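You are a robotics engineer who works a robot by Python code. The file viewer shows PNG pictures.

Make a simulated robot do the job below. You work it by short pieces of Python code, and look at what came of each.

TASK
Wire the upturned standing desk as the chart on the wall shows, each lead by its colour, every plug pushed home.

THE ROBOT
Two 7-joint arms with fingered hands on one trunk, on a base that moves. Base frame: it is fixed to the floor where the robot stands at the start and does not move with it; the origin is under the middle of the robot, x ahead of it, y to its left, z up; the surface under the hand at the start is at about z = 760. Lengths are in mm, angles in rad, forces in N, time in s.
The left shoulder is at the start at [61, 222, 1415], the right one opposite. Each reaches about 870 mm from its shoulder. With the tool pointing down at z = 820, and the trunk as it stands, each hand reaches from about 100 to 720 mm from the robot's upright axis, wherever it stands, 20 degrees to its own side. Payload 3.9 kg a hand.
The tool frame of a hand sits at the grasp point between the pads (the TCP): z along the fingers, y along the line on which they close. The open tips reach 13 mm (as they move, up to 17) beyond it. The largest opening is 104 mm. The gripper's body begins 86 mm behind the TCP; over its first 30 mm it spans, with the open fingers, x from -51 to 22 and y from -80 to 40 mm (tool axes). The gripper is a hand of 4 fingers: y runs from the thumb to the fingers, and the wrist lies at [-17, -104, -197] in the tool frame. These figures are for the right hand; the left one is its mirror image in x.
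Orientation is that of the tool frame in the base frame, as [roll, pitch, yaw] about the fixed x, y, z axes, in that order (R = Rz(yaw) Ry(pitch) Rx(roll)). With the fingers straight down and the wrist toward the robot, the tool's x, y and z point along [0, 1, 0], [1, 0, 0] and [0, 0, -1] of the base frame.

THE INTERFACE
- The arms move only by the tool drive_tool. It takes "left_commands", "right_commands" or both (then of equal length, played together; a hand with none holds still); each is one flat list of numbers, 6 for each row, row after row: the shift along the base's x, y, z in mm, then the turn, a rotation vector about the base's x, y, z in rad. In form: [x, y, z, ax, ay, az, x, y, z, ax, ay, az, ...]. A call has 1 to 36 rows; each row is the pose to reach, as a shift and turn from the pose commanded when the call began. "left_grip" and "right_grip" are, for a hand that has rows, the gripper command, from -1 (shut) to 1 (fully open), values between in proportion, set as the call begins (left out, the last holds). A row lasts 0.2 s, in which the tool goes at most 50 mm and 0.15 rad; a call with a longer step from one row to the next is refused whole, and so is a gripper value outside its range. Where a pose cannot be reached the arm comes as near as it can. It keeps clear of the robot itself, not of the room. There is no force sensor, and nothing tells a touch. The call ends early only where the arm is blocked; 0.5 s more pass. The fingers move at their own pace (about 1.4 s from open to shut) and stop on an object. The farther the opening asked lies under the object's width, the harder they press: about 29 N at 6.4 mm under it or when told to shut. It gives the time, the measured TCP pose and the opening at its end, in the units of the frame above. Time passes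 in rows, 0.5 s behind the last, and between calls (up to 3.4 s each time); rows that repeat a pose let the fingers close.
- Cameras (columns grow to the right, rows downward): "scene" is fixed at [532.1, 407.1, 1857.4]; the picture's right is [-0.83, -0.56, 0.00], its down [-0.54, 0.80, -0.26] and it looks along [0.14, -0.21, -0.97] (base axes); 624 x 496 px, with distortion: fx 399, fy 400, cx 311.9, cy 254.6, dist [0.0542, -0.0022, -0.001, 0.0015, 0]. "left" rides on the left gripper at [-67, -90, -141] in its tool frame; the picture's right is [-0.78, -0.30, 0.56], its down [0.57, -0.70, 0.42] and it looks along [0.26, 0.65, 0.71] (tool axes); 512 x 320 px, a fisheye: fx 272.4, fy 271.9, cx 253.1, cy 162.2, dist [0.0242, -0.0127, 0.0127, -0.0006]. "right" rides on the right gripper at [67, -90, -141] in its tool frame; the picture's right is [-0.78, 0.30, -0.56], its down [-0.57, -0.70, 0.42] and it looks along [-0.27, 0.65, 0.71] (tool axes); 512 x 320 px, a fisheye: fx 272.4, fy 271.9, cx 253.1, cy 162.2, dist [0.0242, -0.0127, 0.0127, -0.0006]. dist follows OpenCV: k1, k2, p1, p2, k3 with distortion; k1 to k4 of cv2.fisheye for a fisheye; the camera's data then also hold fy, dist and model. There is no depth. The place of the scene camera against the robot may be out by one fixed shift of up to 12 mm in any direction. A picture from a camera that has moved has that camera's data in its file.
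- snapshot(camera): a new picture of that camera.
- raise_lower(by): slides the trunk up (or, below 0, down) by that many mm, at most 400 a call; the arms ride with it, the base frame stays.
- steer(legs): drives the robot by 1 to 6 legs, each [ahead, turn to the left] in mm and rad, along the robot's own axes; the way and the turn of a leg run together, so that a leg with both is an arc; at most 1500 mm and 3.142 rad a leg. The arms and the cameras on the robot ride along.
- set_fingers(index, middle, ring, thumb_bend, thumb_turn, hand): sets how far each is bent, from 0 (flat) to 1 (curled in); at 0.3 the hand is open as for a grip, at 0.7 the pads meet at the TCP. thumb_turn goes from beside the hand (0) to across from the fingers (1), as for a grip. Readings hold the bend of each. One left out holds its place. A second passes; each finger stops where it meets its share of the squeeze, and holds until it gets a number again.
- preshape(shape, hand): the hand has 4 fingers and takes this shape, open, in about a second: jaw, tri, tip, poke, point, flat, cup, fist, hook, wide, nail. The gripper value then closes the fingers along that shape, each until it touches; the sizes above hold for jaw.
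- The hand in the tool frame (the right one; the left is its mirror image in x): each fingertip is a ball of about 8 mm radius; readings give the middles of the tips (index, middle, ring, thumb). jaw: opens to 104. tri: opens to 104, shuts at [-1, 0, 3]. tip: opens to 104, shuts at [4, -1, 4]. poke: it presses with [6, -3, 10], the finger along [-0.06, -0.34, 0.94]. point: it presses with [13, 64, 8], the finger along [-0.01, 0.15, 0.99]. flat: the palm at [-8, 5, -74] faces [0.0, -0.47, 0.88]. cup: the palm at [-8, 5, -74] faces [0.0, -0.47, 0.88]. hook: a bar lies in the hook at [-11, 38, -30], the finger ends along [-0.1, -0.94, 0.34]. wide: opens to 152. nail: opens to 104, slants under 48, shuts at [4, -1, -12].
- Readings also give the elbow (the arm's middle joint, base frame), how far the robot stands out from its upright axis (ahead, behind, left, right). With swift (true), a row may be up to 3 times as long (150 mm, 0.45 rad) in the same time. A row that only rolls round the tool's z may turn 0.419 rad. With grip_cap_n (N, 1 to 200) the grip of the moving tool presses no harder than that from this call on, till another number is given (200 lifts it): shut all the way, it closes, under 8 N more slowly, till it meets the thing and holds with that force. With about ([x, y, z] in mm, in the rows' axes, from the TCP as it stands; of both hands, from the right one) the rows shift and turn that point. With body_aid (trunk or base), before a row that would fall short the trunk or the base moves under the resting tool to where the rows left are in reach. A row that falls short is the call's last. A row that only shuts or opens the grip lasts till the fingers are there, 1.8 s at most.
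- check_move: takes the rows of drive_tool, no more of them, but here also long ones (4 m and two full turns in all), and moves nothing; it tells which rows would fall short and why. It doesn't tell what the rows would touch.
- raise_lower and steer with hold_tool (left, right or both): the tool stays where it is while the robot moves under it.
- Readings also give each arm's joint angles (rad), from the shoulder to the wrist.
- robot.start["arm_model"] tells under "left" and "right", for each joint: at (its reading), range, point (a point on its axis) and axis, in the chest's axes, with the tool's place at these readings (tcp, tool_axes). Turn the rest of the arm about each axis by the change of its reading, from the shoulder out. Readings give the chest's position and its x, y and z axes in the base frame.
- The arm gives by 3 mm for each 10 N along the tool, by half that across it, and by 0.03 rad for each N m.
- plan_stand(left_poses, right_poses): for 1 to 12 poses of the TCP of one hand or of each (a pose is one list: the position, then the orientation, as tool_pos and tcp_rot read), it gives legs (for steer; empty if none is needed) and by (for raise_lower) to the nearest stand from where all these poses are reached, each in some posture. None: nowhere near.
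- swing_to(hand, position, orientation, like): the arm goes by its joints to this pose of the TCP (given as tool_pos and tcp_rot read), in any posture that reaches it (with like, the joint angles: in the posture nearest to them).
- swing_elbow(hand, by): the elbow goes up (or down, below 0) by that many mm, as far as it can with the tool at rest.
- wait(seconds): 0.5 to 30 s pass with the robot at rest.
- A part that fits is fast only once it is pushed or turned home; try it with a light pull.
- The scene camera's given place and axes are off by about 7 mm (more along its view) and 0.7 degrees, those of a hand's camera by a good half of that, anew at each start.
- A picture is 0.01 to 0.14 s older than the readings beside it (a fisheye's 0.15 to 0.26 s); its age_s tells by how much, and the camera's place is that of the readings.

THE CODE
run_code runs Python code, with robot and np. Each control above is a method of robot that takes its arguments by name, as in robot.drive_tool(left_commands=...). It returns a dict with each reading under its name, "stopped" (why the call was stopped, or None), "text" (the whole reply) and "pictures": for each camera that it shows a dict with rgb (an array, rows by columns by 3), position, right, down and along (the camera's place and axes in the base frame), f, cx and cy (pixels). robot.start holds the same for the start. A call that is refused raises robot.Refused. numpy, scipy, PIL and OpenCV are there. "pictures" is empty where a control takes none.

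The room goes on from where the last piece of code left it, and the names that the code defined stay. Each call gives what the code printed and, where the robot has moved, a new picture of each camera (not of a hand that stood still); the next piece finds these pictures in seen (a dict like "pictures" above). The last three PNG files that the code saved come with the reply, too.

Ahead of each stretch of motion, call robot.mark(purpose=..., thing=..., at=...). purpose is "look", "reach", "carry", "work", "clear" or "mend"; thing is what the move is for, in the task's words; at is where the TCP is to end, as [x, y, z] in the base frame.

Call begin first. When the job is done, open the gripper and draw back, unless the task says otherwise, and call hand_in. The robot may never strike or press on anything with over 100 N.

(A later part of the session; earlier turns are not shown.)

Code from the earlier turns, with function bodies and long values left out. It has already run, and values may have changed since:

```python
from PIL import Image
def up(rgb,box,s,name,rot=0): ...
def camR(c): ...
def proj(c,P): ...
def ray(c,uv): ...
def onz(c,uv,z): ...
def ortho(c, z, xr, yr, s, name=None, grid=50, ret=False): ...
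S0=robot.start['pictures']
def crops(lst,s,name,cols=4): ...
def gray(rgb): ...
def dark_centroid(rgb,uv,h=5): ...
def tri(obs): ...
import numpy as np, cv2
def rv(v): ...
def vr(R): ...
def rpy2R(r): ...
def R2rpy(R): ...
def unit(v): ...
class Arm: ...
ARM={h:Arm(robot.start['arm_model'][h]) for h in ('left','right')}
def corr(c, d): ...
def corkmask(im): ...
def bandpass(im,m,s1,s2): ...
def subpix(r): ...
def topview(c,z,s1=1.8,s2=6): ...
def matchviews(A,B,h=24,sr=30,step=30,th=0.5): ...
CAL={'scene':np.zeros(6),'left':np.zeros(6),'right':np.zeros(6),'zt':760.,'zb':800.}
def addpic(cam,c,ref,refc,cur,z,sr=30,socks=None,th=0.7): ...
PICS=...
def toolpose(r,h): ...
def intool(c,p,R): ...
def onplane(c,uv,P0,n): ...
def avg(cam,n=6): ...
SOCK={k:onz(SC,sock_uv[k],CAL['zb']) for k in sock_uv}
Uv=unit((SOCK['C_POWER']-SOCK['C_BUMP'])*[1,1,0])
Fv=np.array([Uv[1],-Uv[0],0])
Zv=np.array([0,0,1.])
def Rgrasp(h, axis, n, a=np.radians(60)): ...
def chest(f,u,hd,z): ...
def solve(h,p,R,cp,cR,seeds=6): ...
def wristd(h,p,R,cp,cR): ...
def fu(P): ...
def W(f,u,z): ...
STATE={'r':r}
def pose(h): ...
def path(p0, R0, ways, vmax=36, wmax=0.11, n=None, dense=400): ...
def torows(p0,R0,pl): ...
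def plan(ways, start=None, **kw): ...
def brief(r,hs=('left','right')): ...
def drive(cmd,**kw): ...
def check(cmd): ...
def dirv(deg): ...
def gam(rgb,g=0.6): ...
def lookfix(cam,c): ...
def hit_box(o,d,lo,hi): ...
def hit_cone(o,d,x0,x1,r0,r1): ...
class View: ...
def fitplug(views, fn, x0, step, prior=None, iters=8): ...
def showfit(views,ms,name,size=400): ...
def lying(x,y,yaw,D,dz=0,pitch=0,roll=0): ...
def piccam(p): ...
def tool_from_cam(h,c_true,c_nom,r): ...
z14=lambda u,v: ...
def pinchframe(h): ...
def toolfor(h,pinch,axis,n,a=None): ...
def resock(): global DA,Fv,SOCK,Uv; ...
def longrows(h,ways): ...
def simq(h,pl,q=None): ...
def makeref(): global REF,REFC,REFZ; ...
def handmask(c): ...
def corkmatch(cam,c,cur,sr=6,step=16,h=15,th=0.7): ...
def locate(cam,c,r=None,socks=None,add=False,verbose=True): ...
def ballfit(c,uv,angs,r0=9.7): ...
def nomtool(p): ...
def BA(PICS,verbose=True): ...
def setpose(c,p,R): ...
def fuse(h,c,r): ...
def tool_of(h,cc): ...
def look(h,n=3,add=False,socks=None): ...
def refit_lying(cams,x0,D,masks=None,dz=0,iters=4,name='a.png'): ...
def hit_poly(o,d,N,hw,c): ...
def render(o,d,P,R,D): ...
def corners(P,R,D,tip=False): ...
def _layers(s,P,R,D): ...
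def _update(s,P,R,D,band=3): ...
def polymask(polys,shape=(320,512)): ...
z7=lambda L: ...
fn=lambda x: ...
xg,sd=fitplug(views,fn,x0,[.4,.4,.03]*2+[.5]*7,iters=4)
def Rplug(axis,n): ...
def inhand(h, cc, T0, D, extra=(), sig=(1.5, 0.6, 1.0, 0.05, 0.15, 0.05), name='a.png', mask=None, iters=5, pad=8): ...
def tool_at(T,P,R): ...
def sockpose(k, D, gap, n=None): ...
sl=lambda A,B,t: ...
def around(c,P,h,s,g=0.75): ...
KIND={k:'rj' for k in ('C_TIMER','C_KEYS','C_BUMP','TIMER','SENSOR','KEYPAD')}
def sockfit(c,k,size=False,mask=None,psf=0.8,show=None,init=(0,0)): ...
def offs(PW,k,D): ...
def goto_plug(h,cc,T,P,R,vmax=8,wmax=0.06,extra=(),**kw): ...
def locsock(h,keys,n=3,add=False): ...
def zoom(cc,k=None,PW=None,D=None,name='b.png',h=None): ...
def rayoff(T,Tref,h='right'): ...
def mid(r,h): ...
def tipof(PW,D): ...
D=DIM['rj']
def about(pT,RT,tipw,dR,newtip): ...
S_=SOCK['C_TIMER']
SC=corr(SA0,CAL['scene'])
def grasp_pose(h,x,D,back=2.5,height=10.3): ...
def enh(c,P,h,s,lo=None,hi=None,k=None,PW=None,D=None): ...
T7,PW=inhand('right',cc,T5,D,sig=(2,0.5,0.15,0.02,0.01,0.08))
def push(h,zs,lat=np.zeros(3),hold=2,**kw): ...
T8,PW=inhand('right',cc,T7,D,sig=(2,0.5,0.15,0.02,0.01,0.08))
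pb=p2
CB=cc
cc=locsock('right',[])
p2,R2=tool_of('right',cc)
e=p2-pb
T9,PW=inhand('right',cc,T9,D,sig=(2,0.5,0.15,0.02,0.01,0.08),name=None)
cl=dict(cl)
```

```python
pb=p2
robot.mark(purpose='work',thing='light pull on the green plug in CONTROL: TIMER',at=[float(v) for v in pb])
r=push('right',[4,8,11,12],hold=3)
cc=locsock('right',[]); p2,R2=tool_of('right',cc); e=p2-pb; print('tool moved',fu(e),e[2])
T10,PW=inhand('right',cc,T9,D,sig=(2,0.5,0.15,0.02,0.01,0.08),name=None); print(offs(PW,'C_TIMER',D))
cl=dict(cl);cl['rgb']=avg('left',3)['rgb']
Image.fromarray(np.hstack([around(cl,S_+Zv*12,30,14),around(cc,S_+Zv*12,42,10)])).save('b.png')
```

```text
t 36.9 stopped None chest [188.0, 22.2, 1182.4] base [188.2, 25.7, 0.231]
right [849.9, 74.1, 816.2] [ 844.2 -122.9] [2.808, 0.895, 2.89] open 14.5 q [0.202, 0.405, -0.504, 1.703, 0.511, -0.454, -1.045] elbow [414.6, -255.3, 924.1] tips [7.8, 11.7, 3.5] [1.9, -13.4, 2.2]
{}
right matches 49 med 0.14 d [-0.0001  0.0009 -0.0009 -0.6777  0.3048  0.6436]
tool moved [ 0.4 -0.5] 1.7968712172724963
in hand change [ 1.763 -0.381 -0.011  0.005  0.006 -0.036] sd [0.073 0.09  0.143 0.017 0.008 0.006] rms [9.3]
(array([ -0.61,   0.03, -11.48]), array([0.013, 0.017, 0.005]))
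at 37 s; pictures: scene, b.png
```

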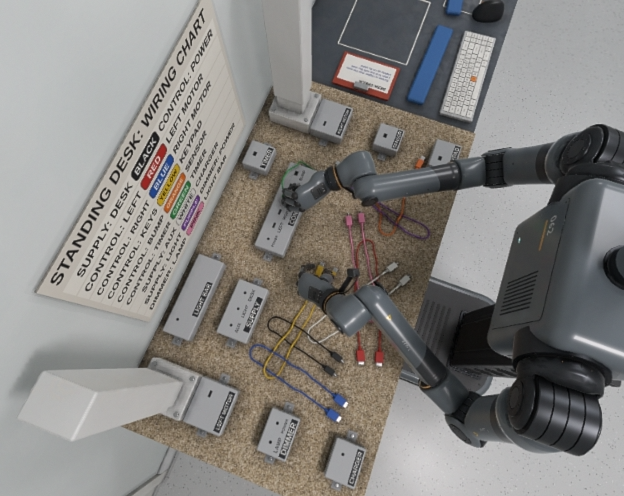

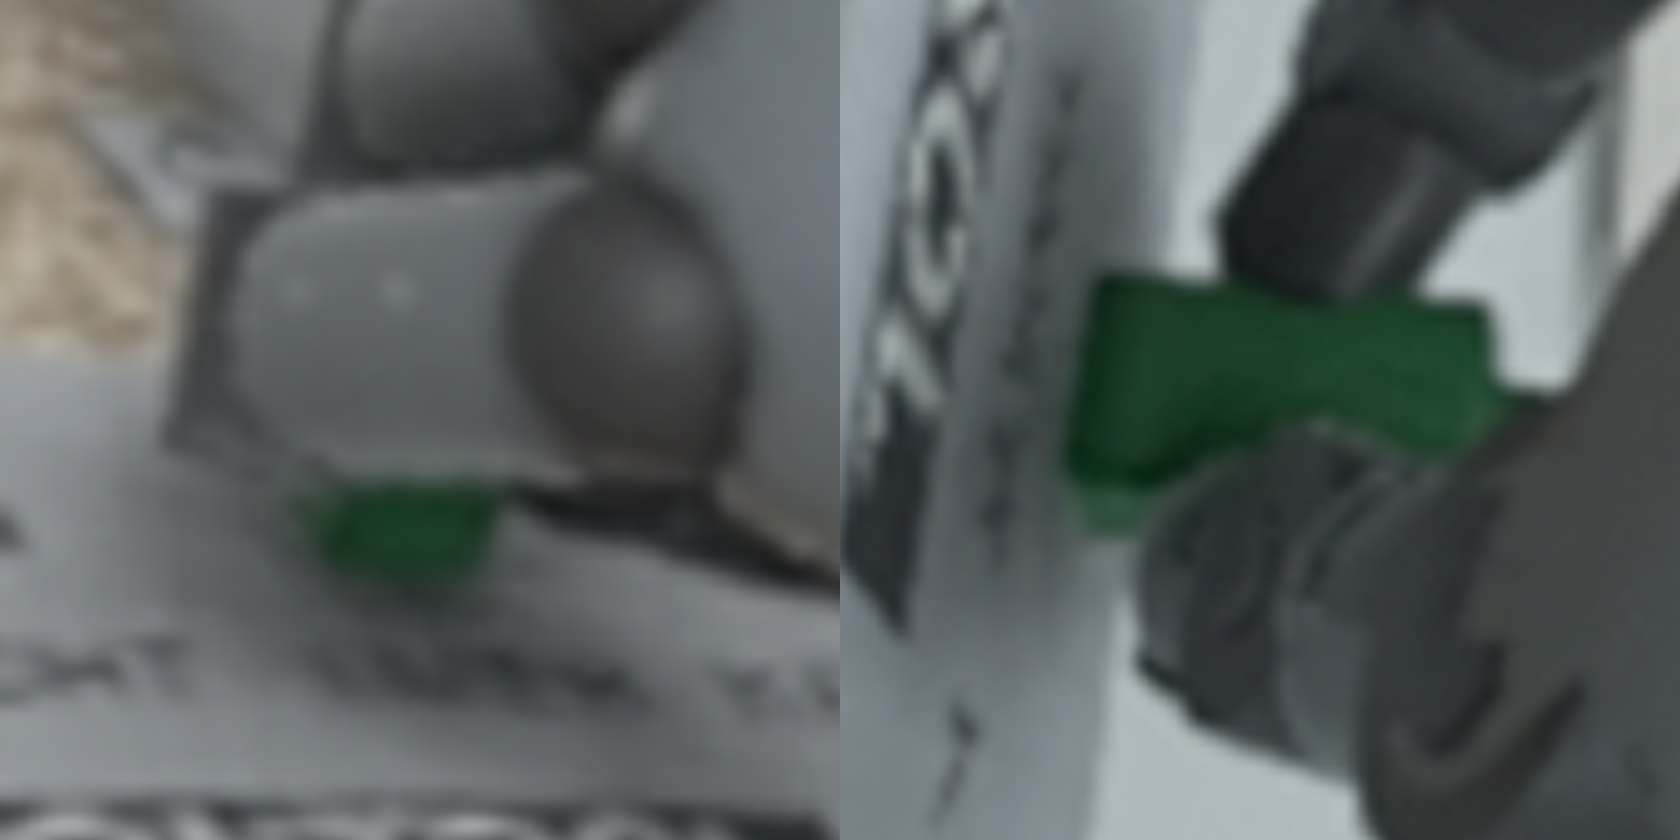

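```python
r=push('right',[2],hold=2)
cc=locsock('right',[]); pT,RT=tool_of('right',cc)
T10,PW=inhand('right',cc,T10,D,sig=(2,0.5,0.15,0.02,0.01,0.08),name=None); o=offs(PW,'C_TIMER',D); print(o)
def hold(cmd,n=2):
    return {k:v+v[-6:]*n for k,v in cmd.items()}
def release(h,ways,grip=-0.52,back=40,**kw):
    pT,RT=pose(h); dirb=unit(-RT[:,2]+0.25*Zv)
    cmd=plan({h:[(pT+dirb*back,RT)]+ways},**kw)
    k=h+'_commands'; cmd[k]=[0.]*12+cmd[k]; return hold(cmd,1)
if o[0][2]<-11:
    pg,Rg=grasp_pose('right',xg[3:6],D); pT,RT=pose('right')
    cmd=release('right',[((pT+pg)/2+Zv*110,sl(RT,Rg,0.5)),(pg+Zv*75,Rg)])
    c=robot.check_move(**cmd); print(c['text'],len(cmd['right_commands'])//6)
    if c['text'].startswith('every'):
        robot.mark(purpose='clear',thing='green plug in CONTROL: TIMER, on to the second green plug',at=[float(v) for v in pg+Zv*75])
        r=drive(cmd,right_grip=-0.52)
        cc=look('right'); cl=look('left'); up(gam(cl['rgb'],0.8),(256,0,512,240),5,'a.png'); up(gam(cc['rgb'],0.8),(0,0,512,320),3,'b.png')
```

```text
t 37.6 stopped None chest [188.1, 22.2, 1182.4] base [188.2, 25.7, 0.231]
right [850.2, 74.2, 816.4] [ 844.5 -122.8] [2.81, 0.894, 2.89] open 14.5 q [0.204, 0.405, -0.504, 1.703, 0.511, -0.459, -1.042] elbow [417.0, -255.8, 920.4] tips [7.8, 11.7, 3.5] [1.9, -13.4, 2.2]
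{}
right matches 47 med 0.14 d [ 0.0009  0.     -0.0006 -1.3947  0.3261  0.7042]
in hand change [ 0.207 -0.048 -0.024  0.011  0.008 -0.006] sd [0.073 0.085 0.14  0.017 0.008 0.006] rms [8.9]
(array([ -0.13,   0.28, -11.54]), array([0.018, 0.023, 0.016]))
every row is in reach
right fingertips at the last pose, as now bent (base frame): [[538.0, -179.0, 847.0], [587.0, -192.0, 888.0], [606.0, -197.0, 882.0], [541.0, -204.0, 847.0]] 20
t 42.6 stopped None chest [188.9, 22.6, 1183.4] base [188.2, 25.7, 0.231]
right [545.3, -191.0, 848.3] [ 486.9 -311. ] [-3.008, -0.601, 2.967] open 23.3 q [-0.237, 0.922, 0.094, 2.121, 1.728, -1.745, -0.546] elbow [331.9, -409.4, 1009.9] tips [8.5, 18.8, 4.0] [0.6, -21.0, 2.4]
right matches 322 med 0.09 d [-0.0003  0.0007 -0.0008 -0.0476  1.6476  0.0707]
left matches 365 med 0.09 d [ 0.0009  0.0033 -0.0013 -1.483  -0.5187  0.6839]
at 43 s; pictures: scene, right, a.png, b.png
```

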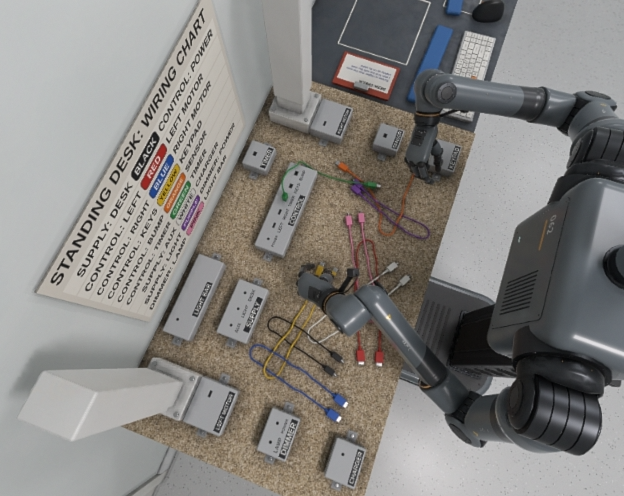

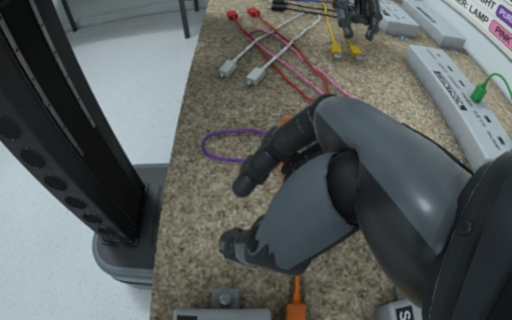

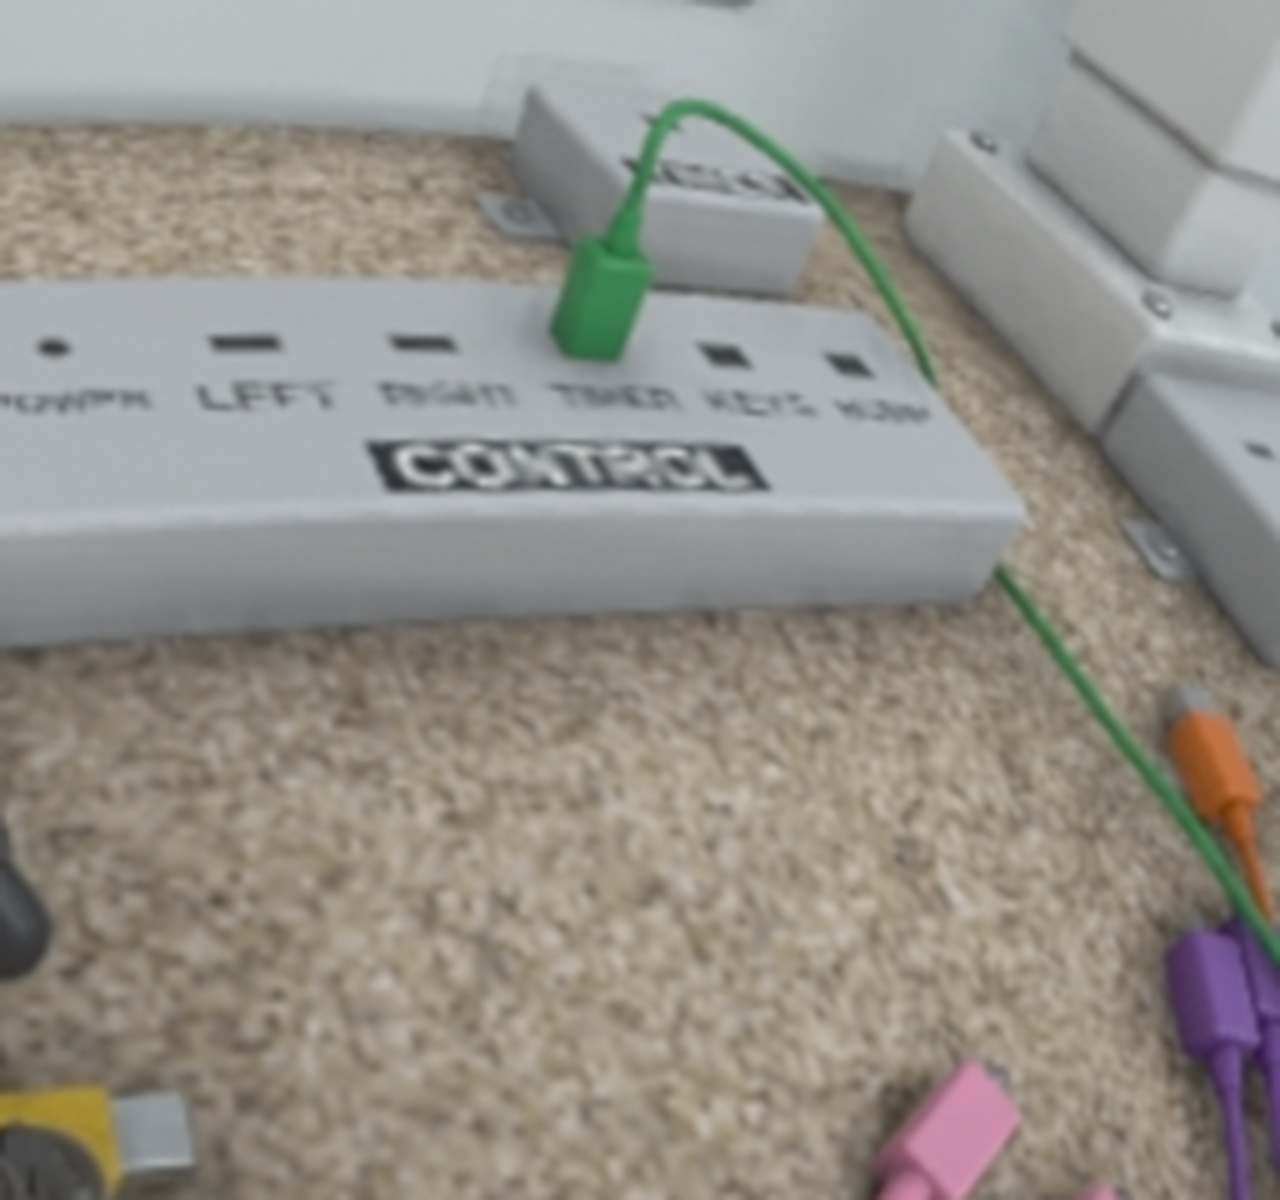

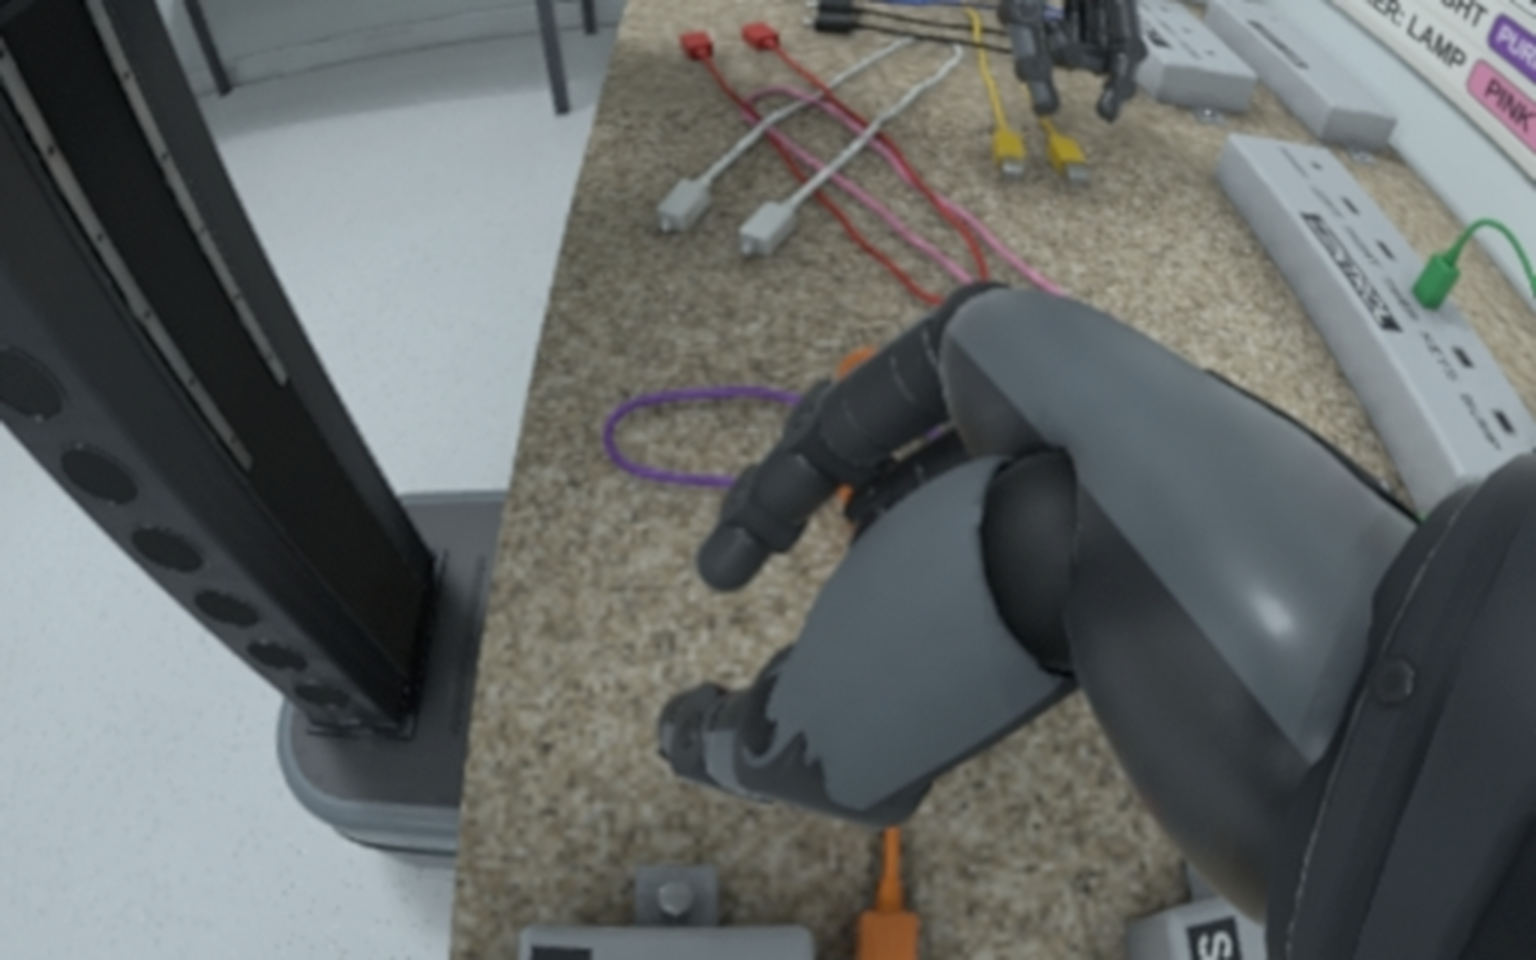

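```python
def scene(n=6):
    c=dict(S0['scene']);c['rgb']=avg('scene',n)['rgb'];return corr(c,CAL['scene'])
cs=scene()
ortho(cs,CAL['zt']+7,(520,860),(-300,40),4,'a.png'); up(gam(cl['rgb'],0.8),(440,110,512,280),8,'b.png')
```

```text
at 43 s; pictures: a.png, b.png
```

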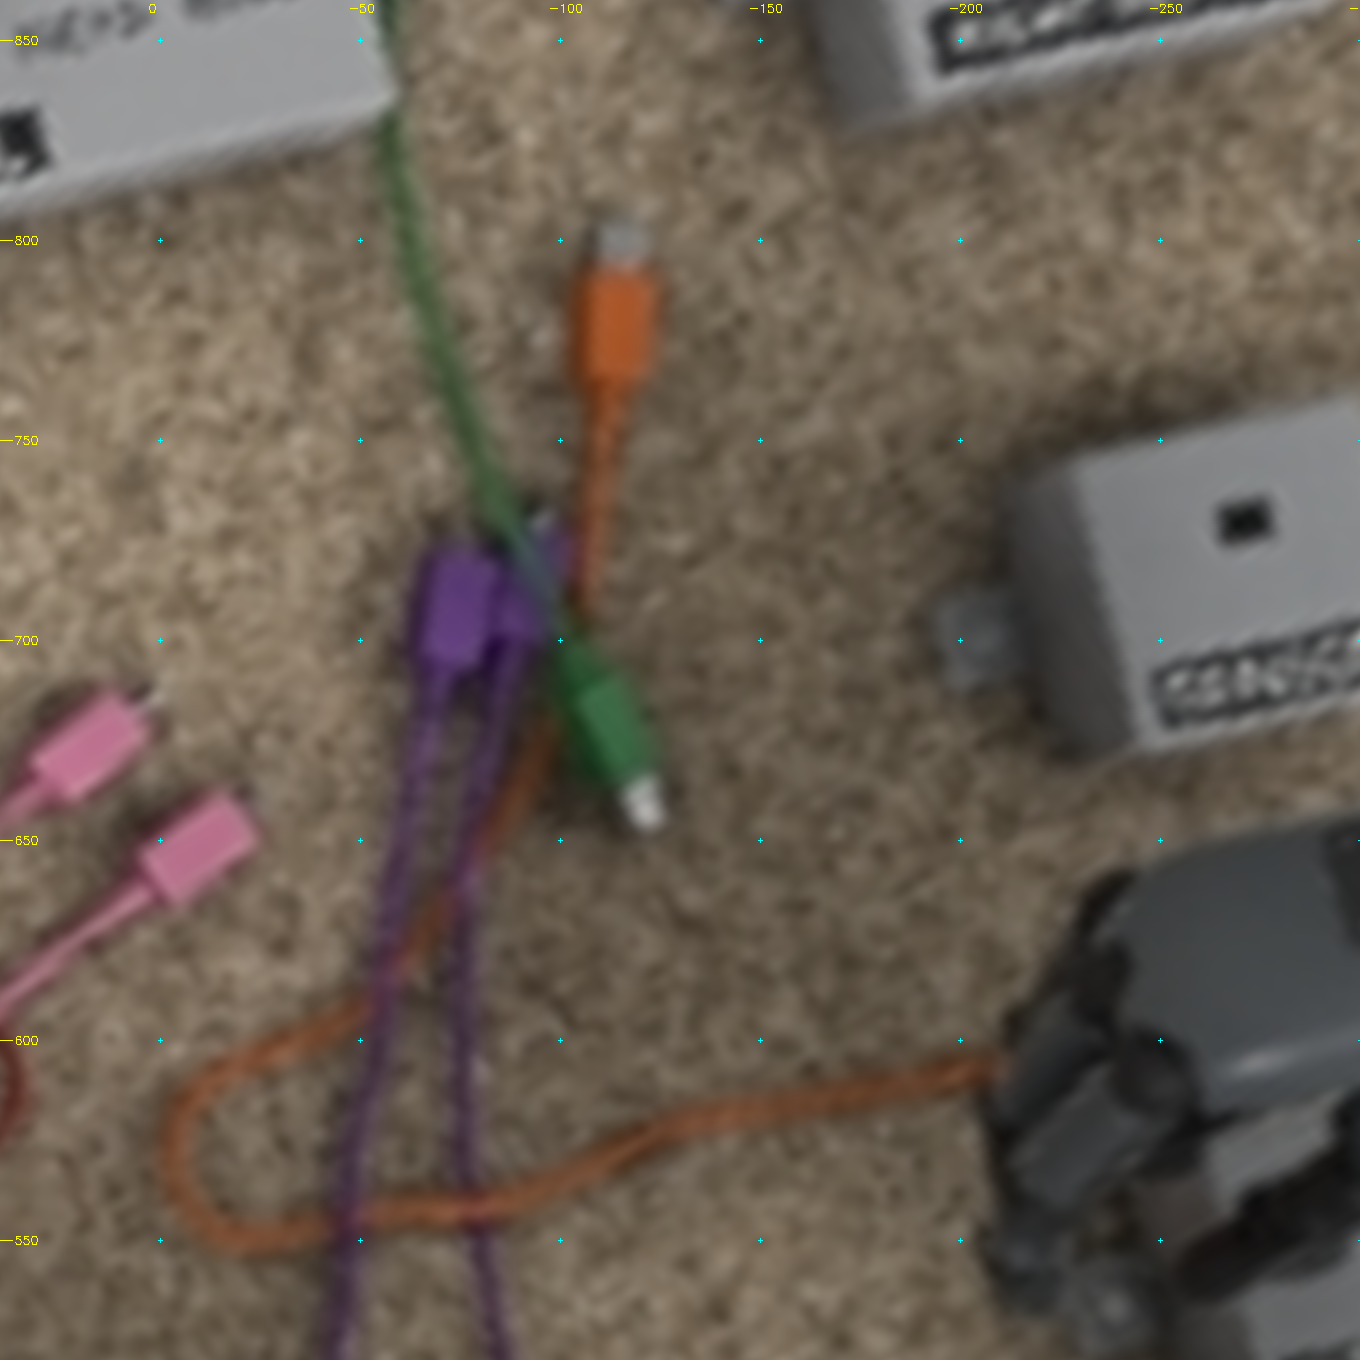

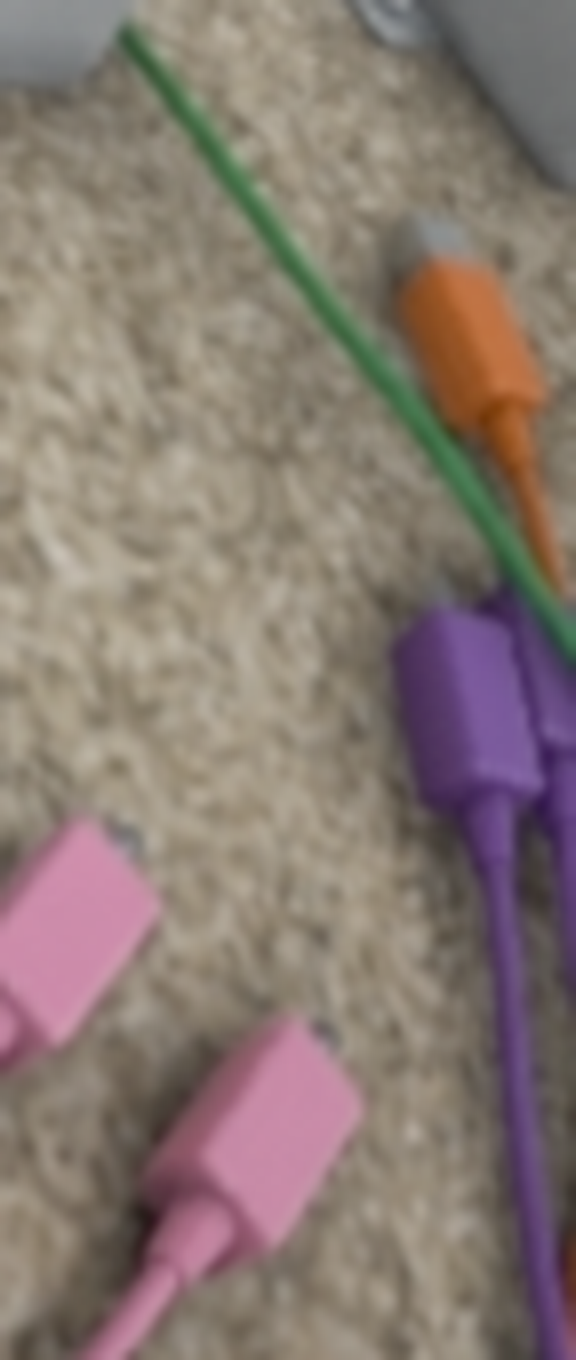

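```python
CS1=cs
x2=np.array([679,-110,np.radians(204)]); pg,Rg=grasp_pose('right',x2,D); pT,RT=pose('right')
cmd=hold(plan({'right':[(pg+Zv*45,Rg)]})); c=robot.check_move(**cmd); print(c['text'])
robot.mark(purpose='reach',thing='green lead, second plug',at=[float(v) for v in pg])
r=drive(cmd)
cc=look('right',add=True); up(gam(cc['rgb'],0.7),(150,150,400,320),6,'a.png')
im=np.vstack([ortho(c_,CAL['zt'],(880,1130),(-200,400),2) for c_ in (piccam(PICS[3]),cl,CS1)]); Image.fromarray(im).save('b.png')
```

```text
every row is in reach
right fingertips at the last pose, as now bent (base frame): [[673.0, -90.0, 812.0], [720.0, -99.0, 844.0], [741.0, -99.0, 841.0], [689.0, -128.0, 812.0]]
t 44.6 stopped None chest [188.5, 22.4, 1183.5] base [188.2, 25.7, 0.231]
right [686.6, -107.6, 812.0] [ 643.6 -262.3] [-3.008, -0.593, -3.005] open 23.3 q [0.545, 0.808, -0.527, 1.456, 1.703, -1.778, -0.801] elbow [514.4, -317.9, 1024.5] tips [8.5, 18.8, 4.0] [0.6, -21.0, 2.4]
right matches 306 med 0.09 d [-0.0005 -0.003   0.0009  2.1471  1.2742 -0.2257]
at 45 s; pictures: scene, right, a.png, b.png
```

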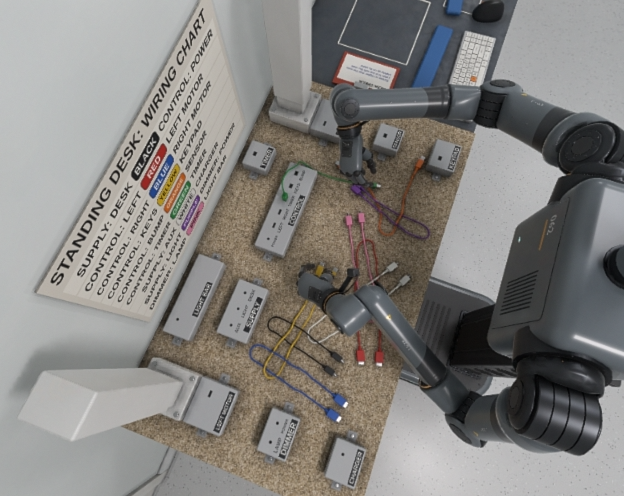

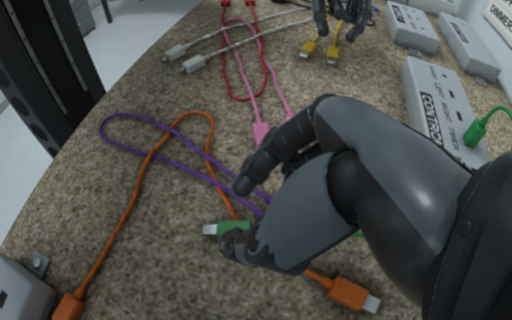

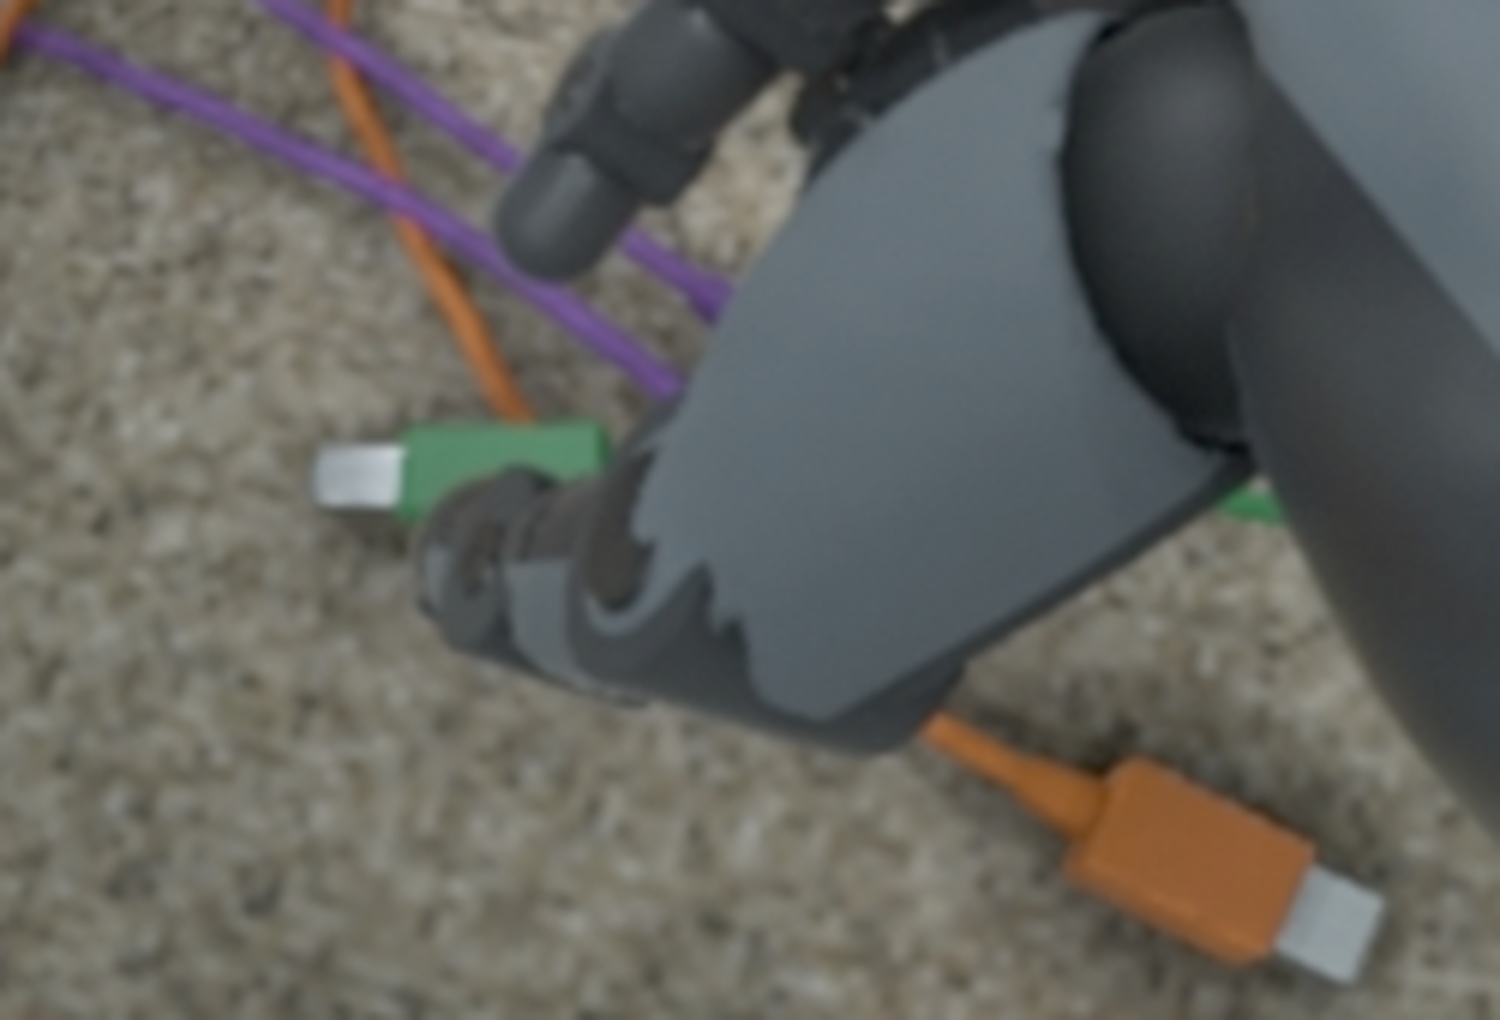

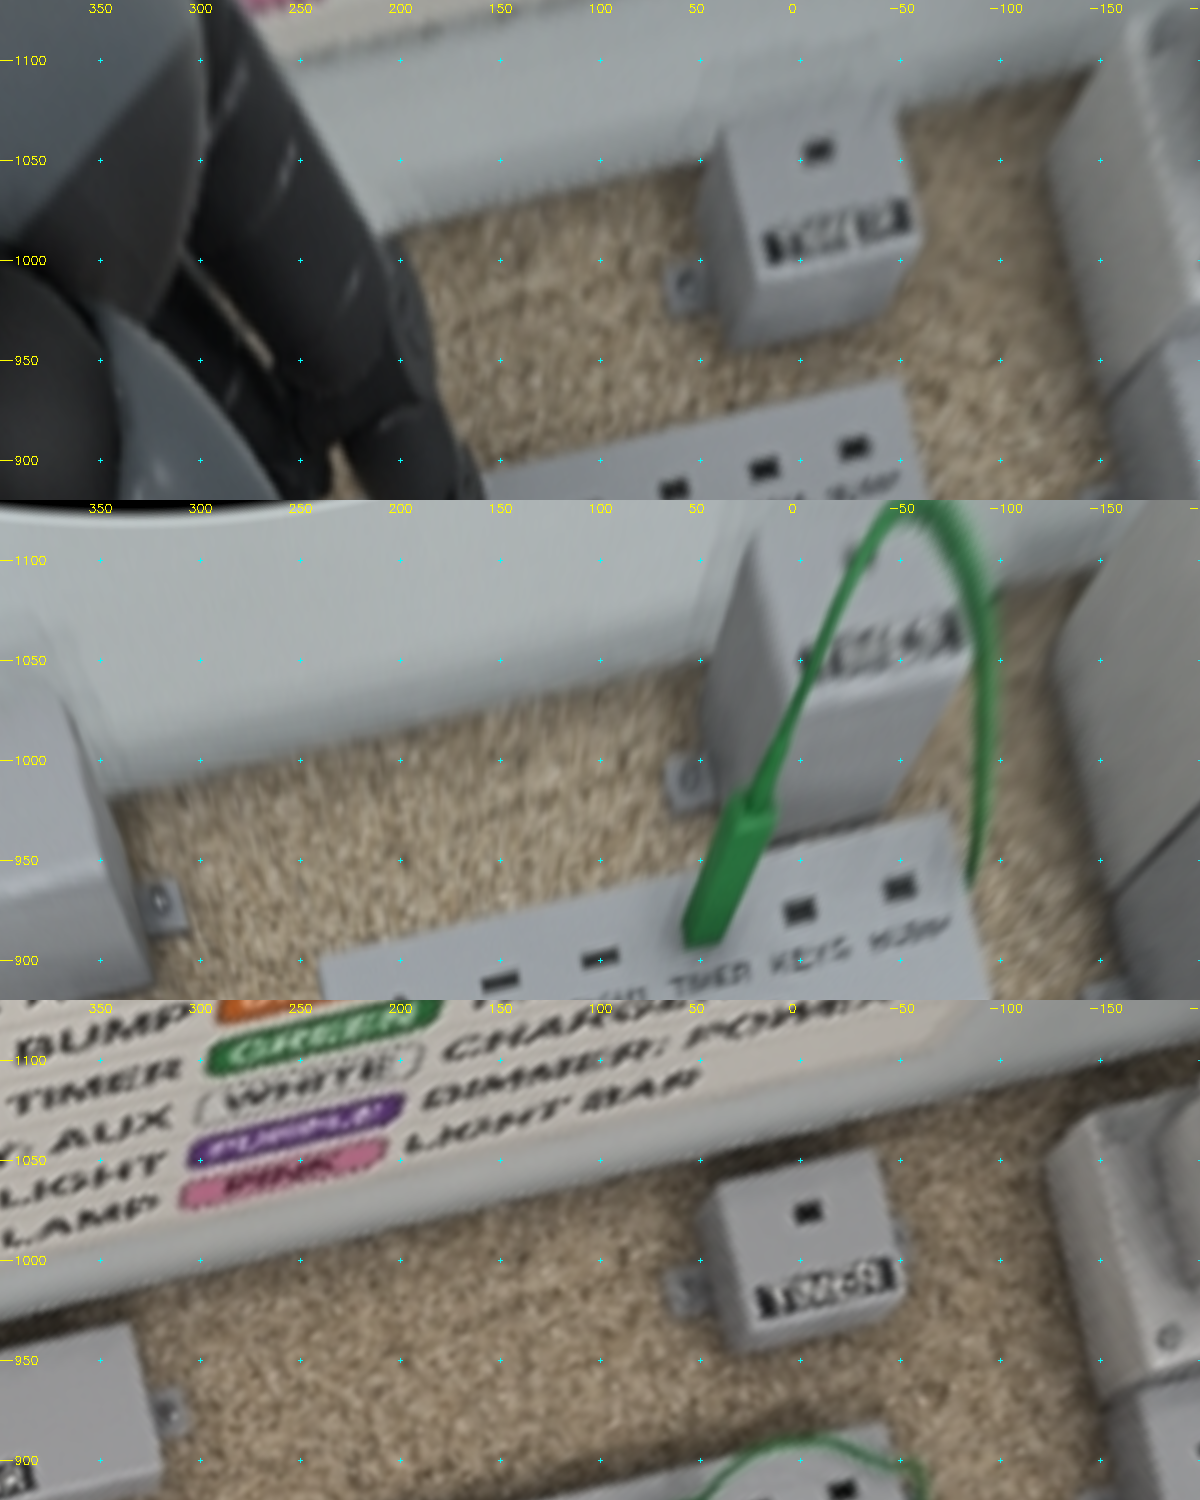

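```python
CG2=cc
OPENM={'right':polymask([z7([(480,760),(485,670),(530,615),(630,590),(690,600),(770,520),(830,420),(1200,420),(1200,980),(960,980),(690,900),(520,830)])])}
def fit6(cams,masks,x0,D,sig=(3,3,0.3,3,0.3,0.5),iters=6,name='a.png'):
    # x: x,y,yaw,dz,pitch,roll
    x0=np.array(x0,float);f1=lambda x:lying(x[0],x[1],x[2],D,x[3],x[4],x[5])
    views=[View(c,*f1(x0),mask=m,ss=3 if c['model']=='fisheye' else 5,pad=7,psf=0.8 if c['model']=='fisheye' else 0.6) for c,m in zip(cams,masks)]
    fn=lambda x:[f1(x)]*len(views)
    x,sd=fitplug(views,fn,x0,[.4,.4,.03,.4,.03,.06],prior=lambda x:(x-x0)/sig,iters=iters)
    print('fit',np.round(x,2),'sd',np.round(sd,2),'rms',[round(float(v.rms),2) for v in views])
    if name: showfit(views,fn(x),name,400)
    return x
cs=scene()
for roll,nm in ((0,'a.png'),(np.pi/2,'b.png')):
    xx=fit6([CG2,CS1],[OPENM['right'],None],[679,-110,np.radians(204),2,0.1,roll],D,name=nm)
```

```text
fit [ 677.86 -109.88    3.62    4.02    0.09    0.36] sd [0.12 0.1  0.01 0.26 0.01 0.02] rms [8.03, 10.79]
fit [ 677.48 -108.63    3.57    3.53    0.17    1.34] sd [0.12 0.11 0.01 0.27 0.02 0.02] rms [9.37, 9.35]
at 45 s; pictures: a.png, b.png
```

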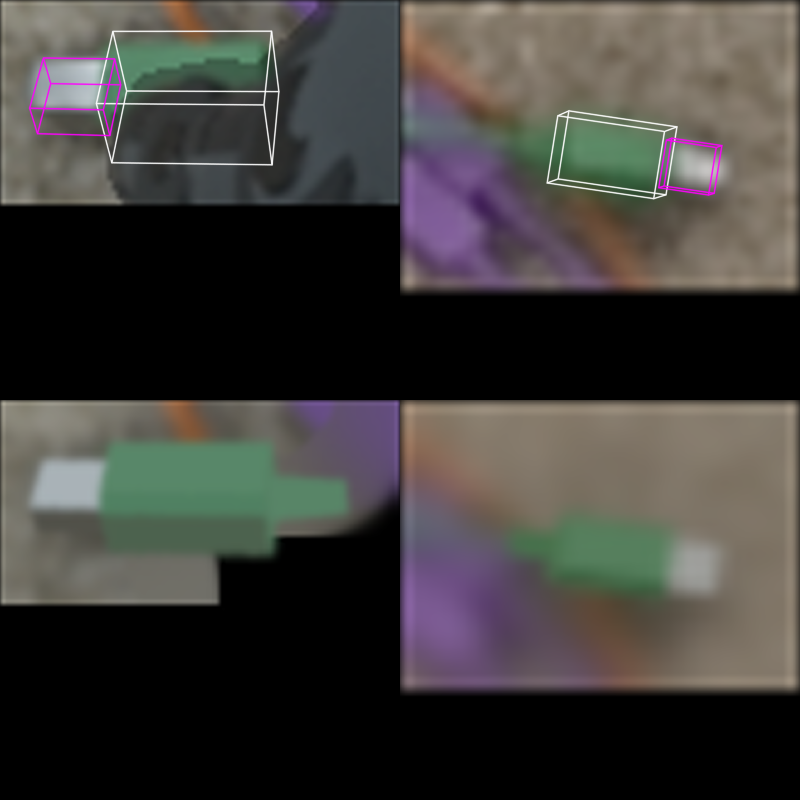

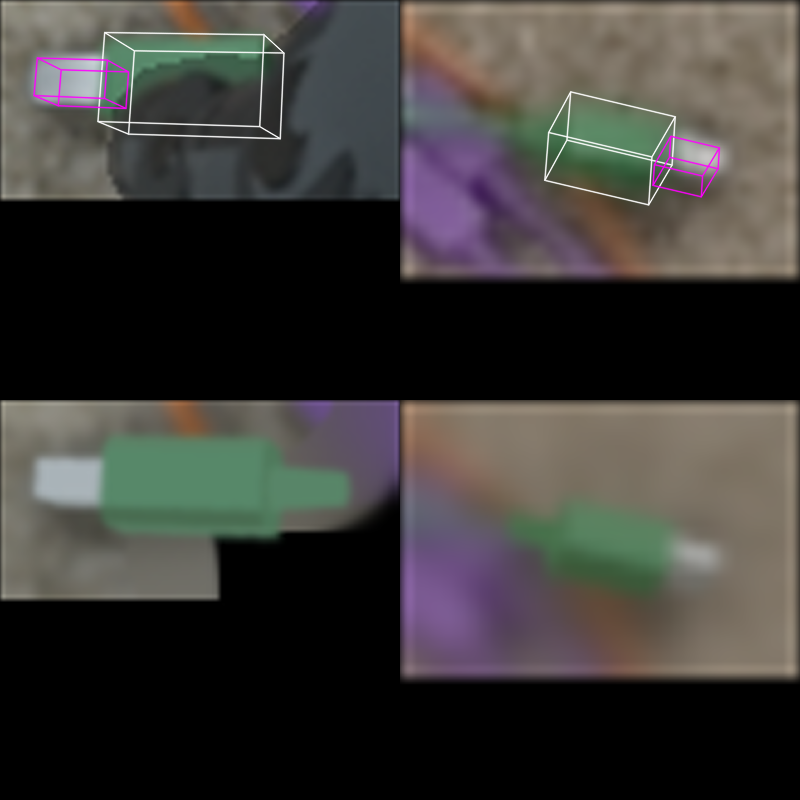

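```python
# chart corner (wall position)
P_,e_=tri([(piccam(PICS[0]),(np.array([745,90.])+.5)/3-.5),(piccam(PICS[3]),np.array([313,68.])),(SC,np.array([245.,125.]))]);print('chart corner',fu(P_),P_[2],e_)
HC=[((7.5,15,3.7),(9,27,-10),8.5),((9,27,-10),(12,36,-35),9.5),((12,36,-35),(14,30,-78),11),((-11,32,-28),(-10,30,-78),10),((-11,32,-28),(-11,12,-28),9.5),((-34,30,-34),(-34,28,-78),10),((-34,30,-34),(-33,8,-35),9.5),
((.3,-15.7,3),(0,-25,-17),9),((0,-25,-17),(0,-33,-51),12),((0,-33,-51),(0,-40,-100),22),((8,22,-86),(-5,-50,-130),20),((-33,22,-86),(-28,-50,-130),20),((-17,-65,-145),(-17,-104,-197),46),((67,-90,-141),(70,-96,-150),24),((67,-90,-141),(0,-71,-153),12)]
HN=['idx1','idx2','idx3','mid1','mid2','ring1','ring2','th1','th2','th3','palmI','palmR','wrist','cam','bracket']
def spheres(h,p,R,q=None,cp=None,cR=None):
    out=[];m=np.array([1,1,1.]) if h=='right' else np.array([-1,1,1.])
    for (a,b,rr),nm in zip(HC,HN):
        for t in np.linspace(0,1,5): out.append((p+R@((np.array(a)*(1-t)+np.array(b)*t)*m),rr,nm))
    if q is not None:
        _,_,pts,axs=ARM[h].fk(q,True);pts=cp+pts@cR.T;axs=axs@cR.T
        w5=pts[4]+axs[4]*((pts[5]-pts[4])@axs[4])
        for a,b,rr,nm in ((pts[5],w5,50,'j6'),(w5,pts[4],45,'fore'),(pts[4],pts[3],52,'elbow'),(pts[3],pts[2],55,'upper')):
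            for t in np.linspace(0,1,7): out.append((a*(1-t)+b*t,rr,nm))
    return out
# box corners from the scene picture (top faces), desk frame
BOXPX={'CONTROL':[(580,325),(634,342),(568,513),(512,492)],'TIMERBOX':[(503,281),(551,296),(533,343),(486,327)],'RMOTORBOX':[(646,200),(705,217),(682,283),(624,263)],'SENSORBOX':[(760,247),(808,261),(792,308),(746,293)],
'KEYPADBOX':[(870,292),(920,306),(906,348),(857,338)],'SUPPLY':[(479,558),(538,577),(496,688),(434,662)],'LIGHTBARBOX':[(400,509),(447,523),(380,682),(329,661)],'LMOTORBOX':[(407,752),(477,780),(446,872),(371,838)],
'DIMMER':[(550,811),(600,829),(567,925),(514,903)],'CHARGERBOX':[(675,872),(730,893),(707,977),(647,954)]}
OBS={}
for k,v in BOXPX.items():
    q=fu(onz(SC,(np.array(v)+.5)/2-.5,CAL['zb']));OBS[k]=(np.r_[q.min(0),700],np.r_[q.max(0),CAL['zb']]);print(k,q.min(0),q.max(0))
print('legs',fu(onz(SC,(np.array([(553,205),(607,225),(620,190),(298,730),(362,765),(340,830.)])+.5)/2-.5,CAL['zb']+8)),'legtop',[fu(onz(SC,(np.array([(88,742),(192,780),(147,880),(37,832.)])+.5)/2-.5,z)).tolist() for z in (1250,1300,1350)])
```

```text
chart corner [1032.1 -280.3] 827.7799135626688 [array([-1.9,  0.7]), array([ 0.5, -1.4]), array([-0.1, -0.5])]
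CONTROL [ 787.7 -234.6] [876.1  35.2]
TIMERBOX [ 928.8 -259.8] [1007.6 -180.1]
RMOTORBOX [ 761.1 -463. ] [ 859.1 -347.8]
SENSORBOX [ 598.  -446.8] [ 673.2 -365.5]
KEYPADBOX [ 426.8 -433. ] [ 500.3 -353.2]
SUPPLY [787.5 131.1] [875.7 282.8]
LIGHTBARBOX [928.8 106.5] [1002.6  327.9]
LMOTORBOX [758.2 392.6] [860.4 500.1]
DIMMER [601.1 390.9] [668.7 502.2]
CHARGERBOX [429.6 400.7] [502.5 496.1]
legs [[ 984.  -395.7]
 [ 896.5 -393.2]
 [ 899.7 -455.3]
 [ 995.8  415.3]
 [ 903.6  425. ]
 [ 895.4  500.5]] legtop [[[965.6, 410.0], [886.6, 407.9], [882.6, 473.0], [965.8, 471.4]], [[936.4, 398.3], [864.1, 396.4], [860.4, 456.0], [936.6, 454.5]], [[907.3, 386.6], [841.6, 384.9], [838.3, 439.0], [907.4, 437.6]]]
at 45 s; pictures: none, as the robot has not moved
```

```python
OBS['RLEG']=(np.array([893,-468,700.]),np.array([990,-388,1260.]));OBS['LLEG']=(np.array([885,408,700.]),np.array([998,503,1260.]))
OBS['RPLATE']=(np.array([860,-475,700.]),np.array([1020,-345,806.]));OBS['LPLATE']=(np.array([860,385,700.]),np.array([1025,510,806.]))
OBS['WALL']=(np.array([1031,-2000,0.]),np.array([1200,2000,2500.]));OBS['DESK']=(np.array([391,-1200,700.]),np.array([1035,520,CAL['zt']]))
def fuz(P): P=np.asarray(P,float);return np.stack([P@Fv,P@Uv,P[...,2]],-1)
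def plugged(k):
    s=fuz(SOCK[k]);w=10 if KIND[k]=='flat' else 8
    OBS['P_'+k]=(s+[-8,-w,0],s+[8,w,27]);OBS['Q_'+k]=(s+[-4,-4,0],s+[4,4,50])
plugged('C_TIMER')
def clearance(h,p,R,q=None,cp=None,cR=None,lim=25,skip=()):
    sp=spheres(h,p,R,q,cp,cR);C=fuz(np.array([s[0] for s in sp]));rr=np.array([s[1] for s in sp]);out={}
    for k,(lo,hi) in OBS.items():
        if k in skip: continue
        dd=np.linalg.norm(np.maximum(np.maximum(lo-C,C-hi),0),axis=1)-rr;i=dd.argmin()
        if dd[i]<lim: out[k]=(sp[i][2],int(round(dd[i])))
    return out
def standnow(turn=0,dz=0,ahead=0):
    r=STATE['r'];cR=rv(Zv*turn)@np.array(r['chest axes']).T
    return np.array(r['chest position'])+Zv*dz+rv(Zv*turn/2)@np.array(r['chest axes'])[0]*ahead,cR
def simpath(h,pl,stand=None,q=None,every=2,skip=('DESK',),show=True):
    cp,cR=stand or standnow();q=np.array(STATE['r'][h+'_joint angles']) if q is None else q
    for i,(p,R) in enumerate(pl):
        q,e=ARM[h].ik(cR.T@(p-cp),cR.T@R,q,it=25 if i==0 else 8,null=0.02)
        if show and (i%every==0 or i==len(pl)-1):
            el=fuz(cp+cR@ARM[h].fk(q,True)[2][3]);print(i,np.round(fuz(p)),np.round(q,2),'e',round(e),'elb',np.round(el),clearance(h,p,R,q,cp,cR,skip=skip))
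    return q
G2=np.array([677.6,-109.2,3.59,3.7,0.13,np.pi/2])
def grasp6(h,x,D,back=2.5,up_=3.0,a=None):
    P,R,_=lying(x[0],x[1],x[2],D,x[3],x[4],x[5]);ax=R[:,0]
    n=max([R[:,1],-R[:,1],R[:,2],-R[:,2]],key=lambda v:v[2])
    p,Rt=toolfor(h,P-back*ax+up_*n,ax,n,a)
    return p,Rt,(Rt.T@(P-p),Rt.T@R)
pg,Rg,TG=grasp6('right',G2,D)
for n in (Fv,-Fv):
    pt,Rt_=tool_at(TG,*sockpose('TIMER',D,-12,n)); print('tool y.F',Rt_[:,1]@Fv)
    if Rt_[:,1]@Fv>0: nT=n
pt,Rt_=tool_at(TG,*sockpose('TIMER',D,-12,nT)); ph,Rh=tool_at(TG,*sockpose('TIMER',D,6,nT))
ways=[(pg+Zv*50,Rg),(W(800,-290,890),sl(Rg,Rh,0.45)),(W(940,-245,880),Rh),(ph,Rh),(pt,Rt_)]
for turn in (0.35,0.5):
    print(turn); simpath('right',[(pg,Rg)]+path(pg,Rg,ways),standnow(turn),every=3)
```

```text
tool y.F 0.9733434743959571
tool y.F -0.9733434743959571
0.35
0 [ 642. -261.  774.] [-0.09  1.2  -0.19  1.73  1.86 -1.45 -0.97] e 0 elb [ 432. -455. 1071.] {}
3 [ 645. -262.  837.] [-0.23  1.36 -0.02  1.91  1.95 -1.38 -0.84] e 0 elb [ 420. -476. 1119.] {}
6 [ 690. -271.  868.] [-0.36  1.47  0.13  2.02  1.8  -1.18 -0.59] e 0 elb [ 413. -484. 1156.] {}
9 [ 757. -283.  886.] [-0.25  1.55  0.02  2.02  1.53 -1.04 -0.29] e 0 elb [ 432. -479. 1174.] {}
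12 [ 809. -291.  890.] [-0.05  1.55 -0.22  2.02  1.12 -1.    0.1 ] e 0 elb [ 452. -471. 1168.] {}
15 [ 845. -288.  889.] [ 0.15  1.4  -0.45  1.98  0.66 -1.17  0.43] e 0 elb [ 474. -454. 1128.] {}
18 [ 878. -275.  887.] [ 0.35  1.2  -0.66  1.84  0.28 -1.39  0.65] e 0 elb [ 509. -416. 1083.] {}
21 [ 916. -256.  883.] [ 0.56  0.97 -0.85  1.54  0.01 -1.57  0.8 ] e 0 elb [ 549. -352. 1049.] {}
24 [ 974. -224.  853.] [ 0.79  0.66 -1.    0.97 -0.1  -1.49  0.92] e 0 elb [ 585. -252. 1035.] {'WALL': ('idx3', 9)}
26 [ 982. -218.  816.] [ 0.82  0.55 -1.05  0.75 -0.1  -1.39  0.98] e 0 elb [ 585. -218. 1027.] {'CONTROL': ('cam', 17), 'TIMERBOX': ('th1', 7), 'WALL': ('idx3', 1), 'P_C_TIMER': ('j6', 25), 'Q_C_TIMER': ('j6', 17)}
0.5
0 [ 642. -261.  774.] [-0.43  1.27  0.04  1.77  1.96 -1.36 -1.04] e 0 elb [ 445. -449. 1104.] {}
3 [ 645. -262.  837.] [-0.67  1.34  0.34  1.94  2.   -1.33 -0.9 ] e 0 elb [ 424. -465. 1143.] {}
6 [ 690. -271.  868.] [-0.76  1.29  0.52  2.07  1.75 -1.23 -0.62] e 0 elb [ 404. -470. 1145.] {}
9 [ 757. -283.  886.] [-0.67  1.32  0.48  2.06  1.45 -1.15 -0.34] e 0 elb [ 420. -466. 1143.] {}
12 [ 809. -291.  890.] [-0.57  1.37  0.32  2.06  1.07 -1.07  0.02] e 0 elb [ 441. -460. 1144.] {}
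15 [ 845. -288.  889.] [-0.38  1.42  0.02  2.04  0.66 -1.12  0.44] e 0 elb [ 471. -447. 1140.] {}
18 [ 878. -275.  887.] [-0.01  1.35 -0.38  1.93  0.32 -1.35  0.72] e 0 elb [ 514. -417. 1108.] {}
21 [ 916. -256.  883.] [ 0.3   1.13 -0.65  1.66  0.03 -1.58  0.84] e 0 elb [ 556. -358. 1060.] {}
24 [ 974. -224.  853.] [ 0.58  0.86 -0.83  1.16 -0.11 -1.55  0.92] e 0 elb [ 595. -267. 1032.] {'WALL': ('idx3', 9)}
26 [ 982. -218.  816.] [ 0.62  0.76 -0.88  0.98 -0.13 -1.46  0.98] e 0 elb [ 596. -241. 1020.] {'CONTROL': ('cam', 17), 'TIMERBOX': ('th1', 7), 'WALL': ('idx3', 1), 'P_C_TIMER': ('j6', 25), 'Q_C_TIMER': ('j6', 17)}
at 45 s; pictures: none, as the robot has not moved
```

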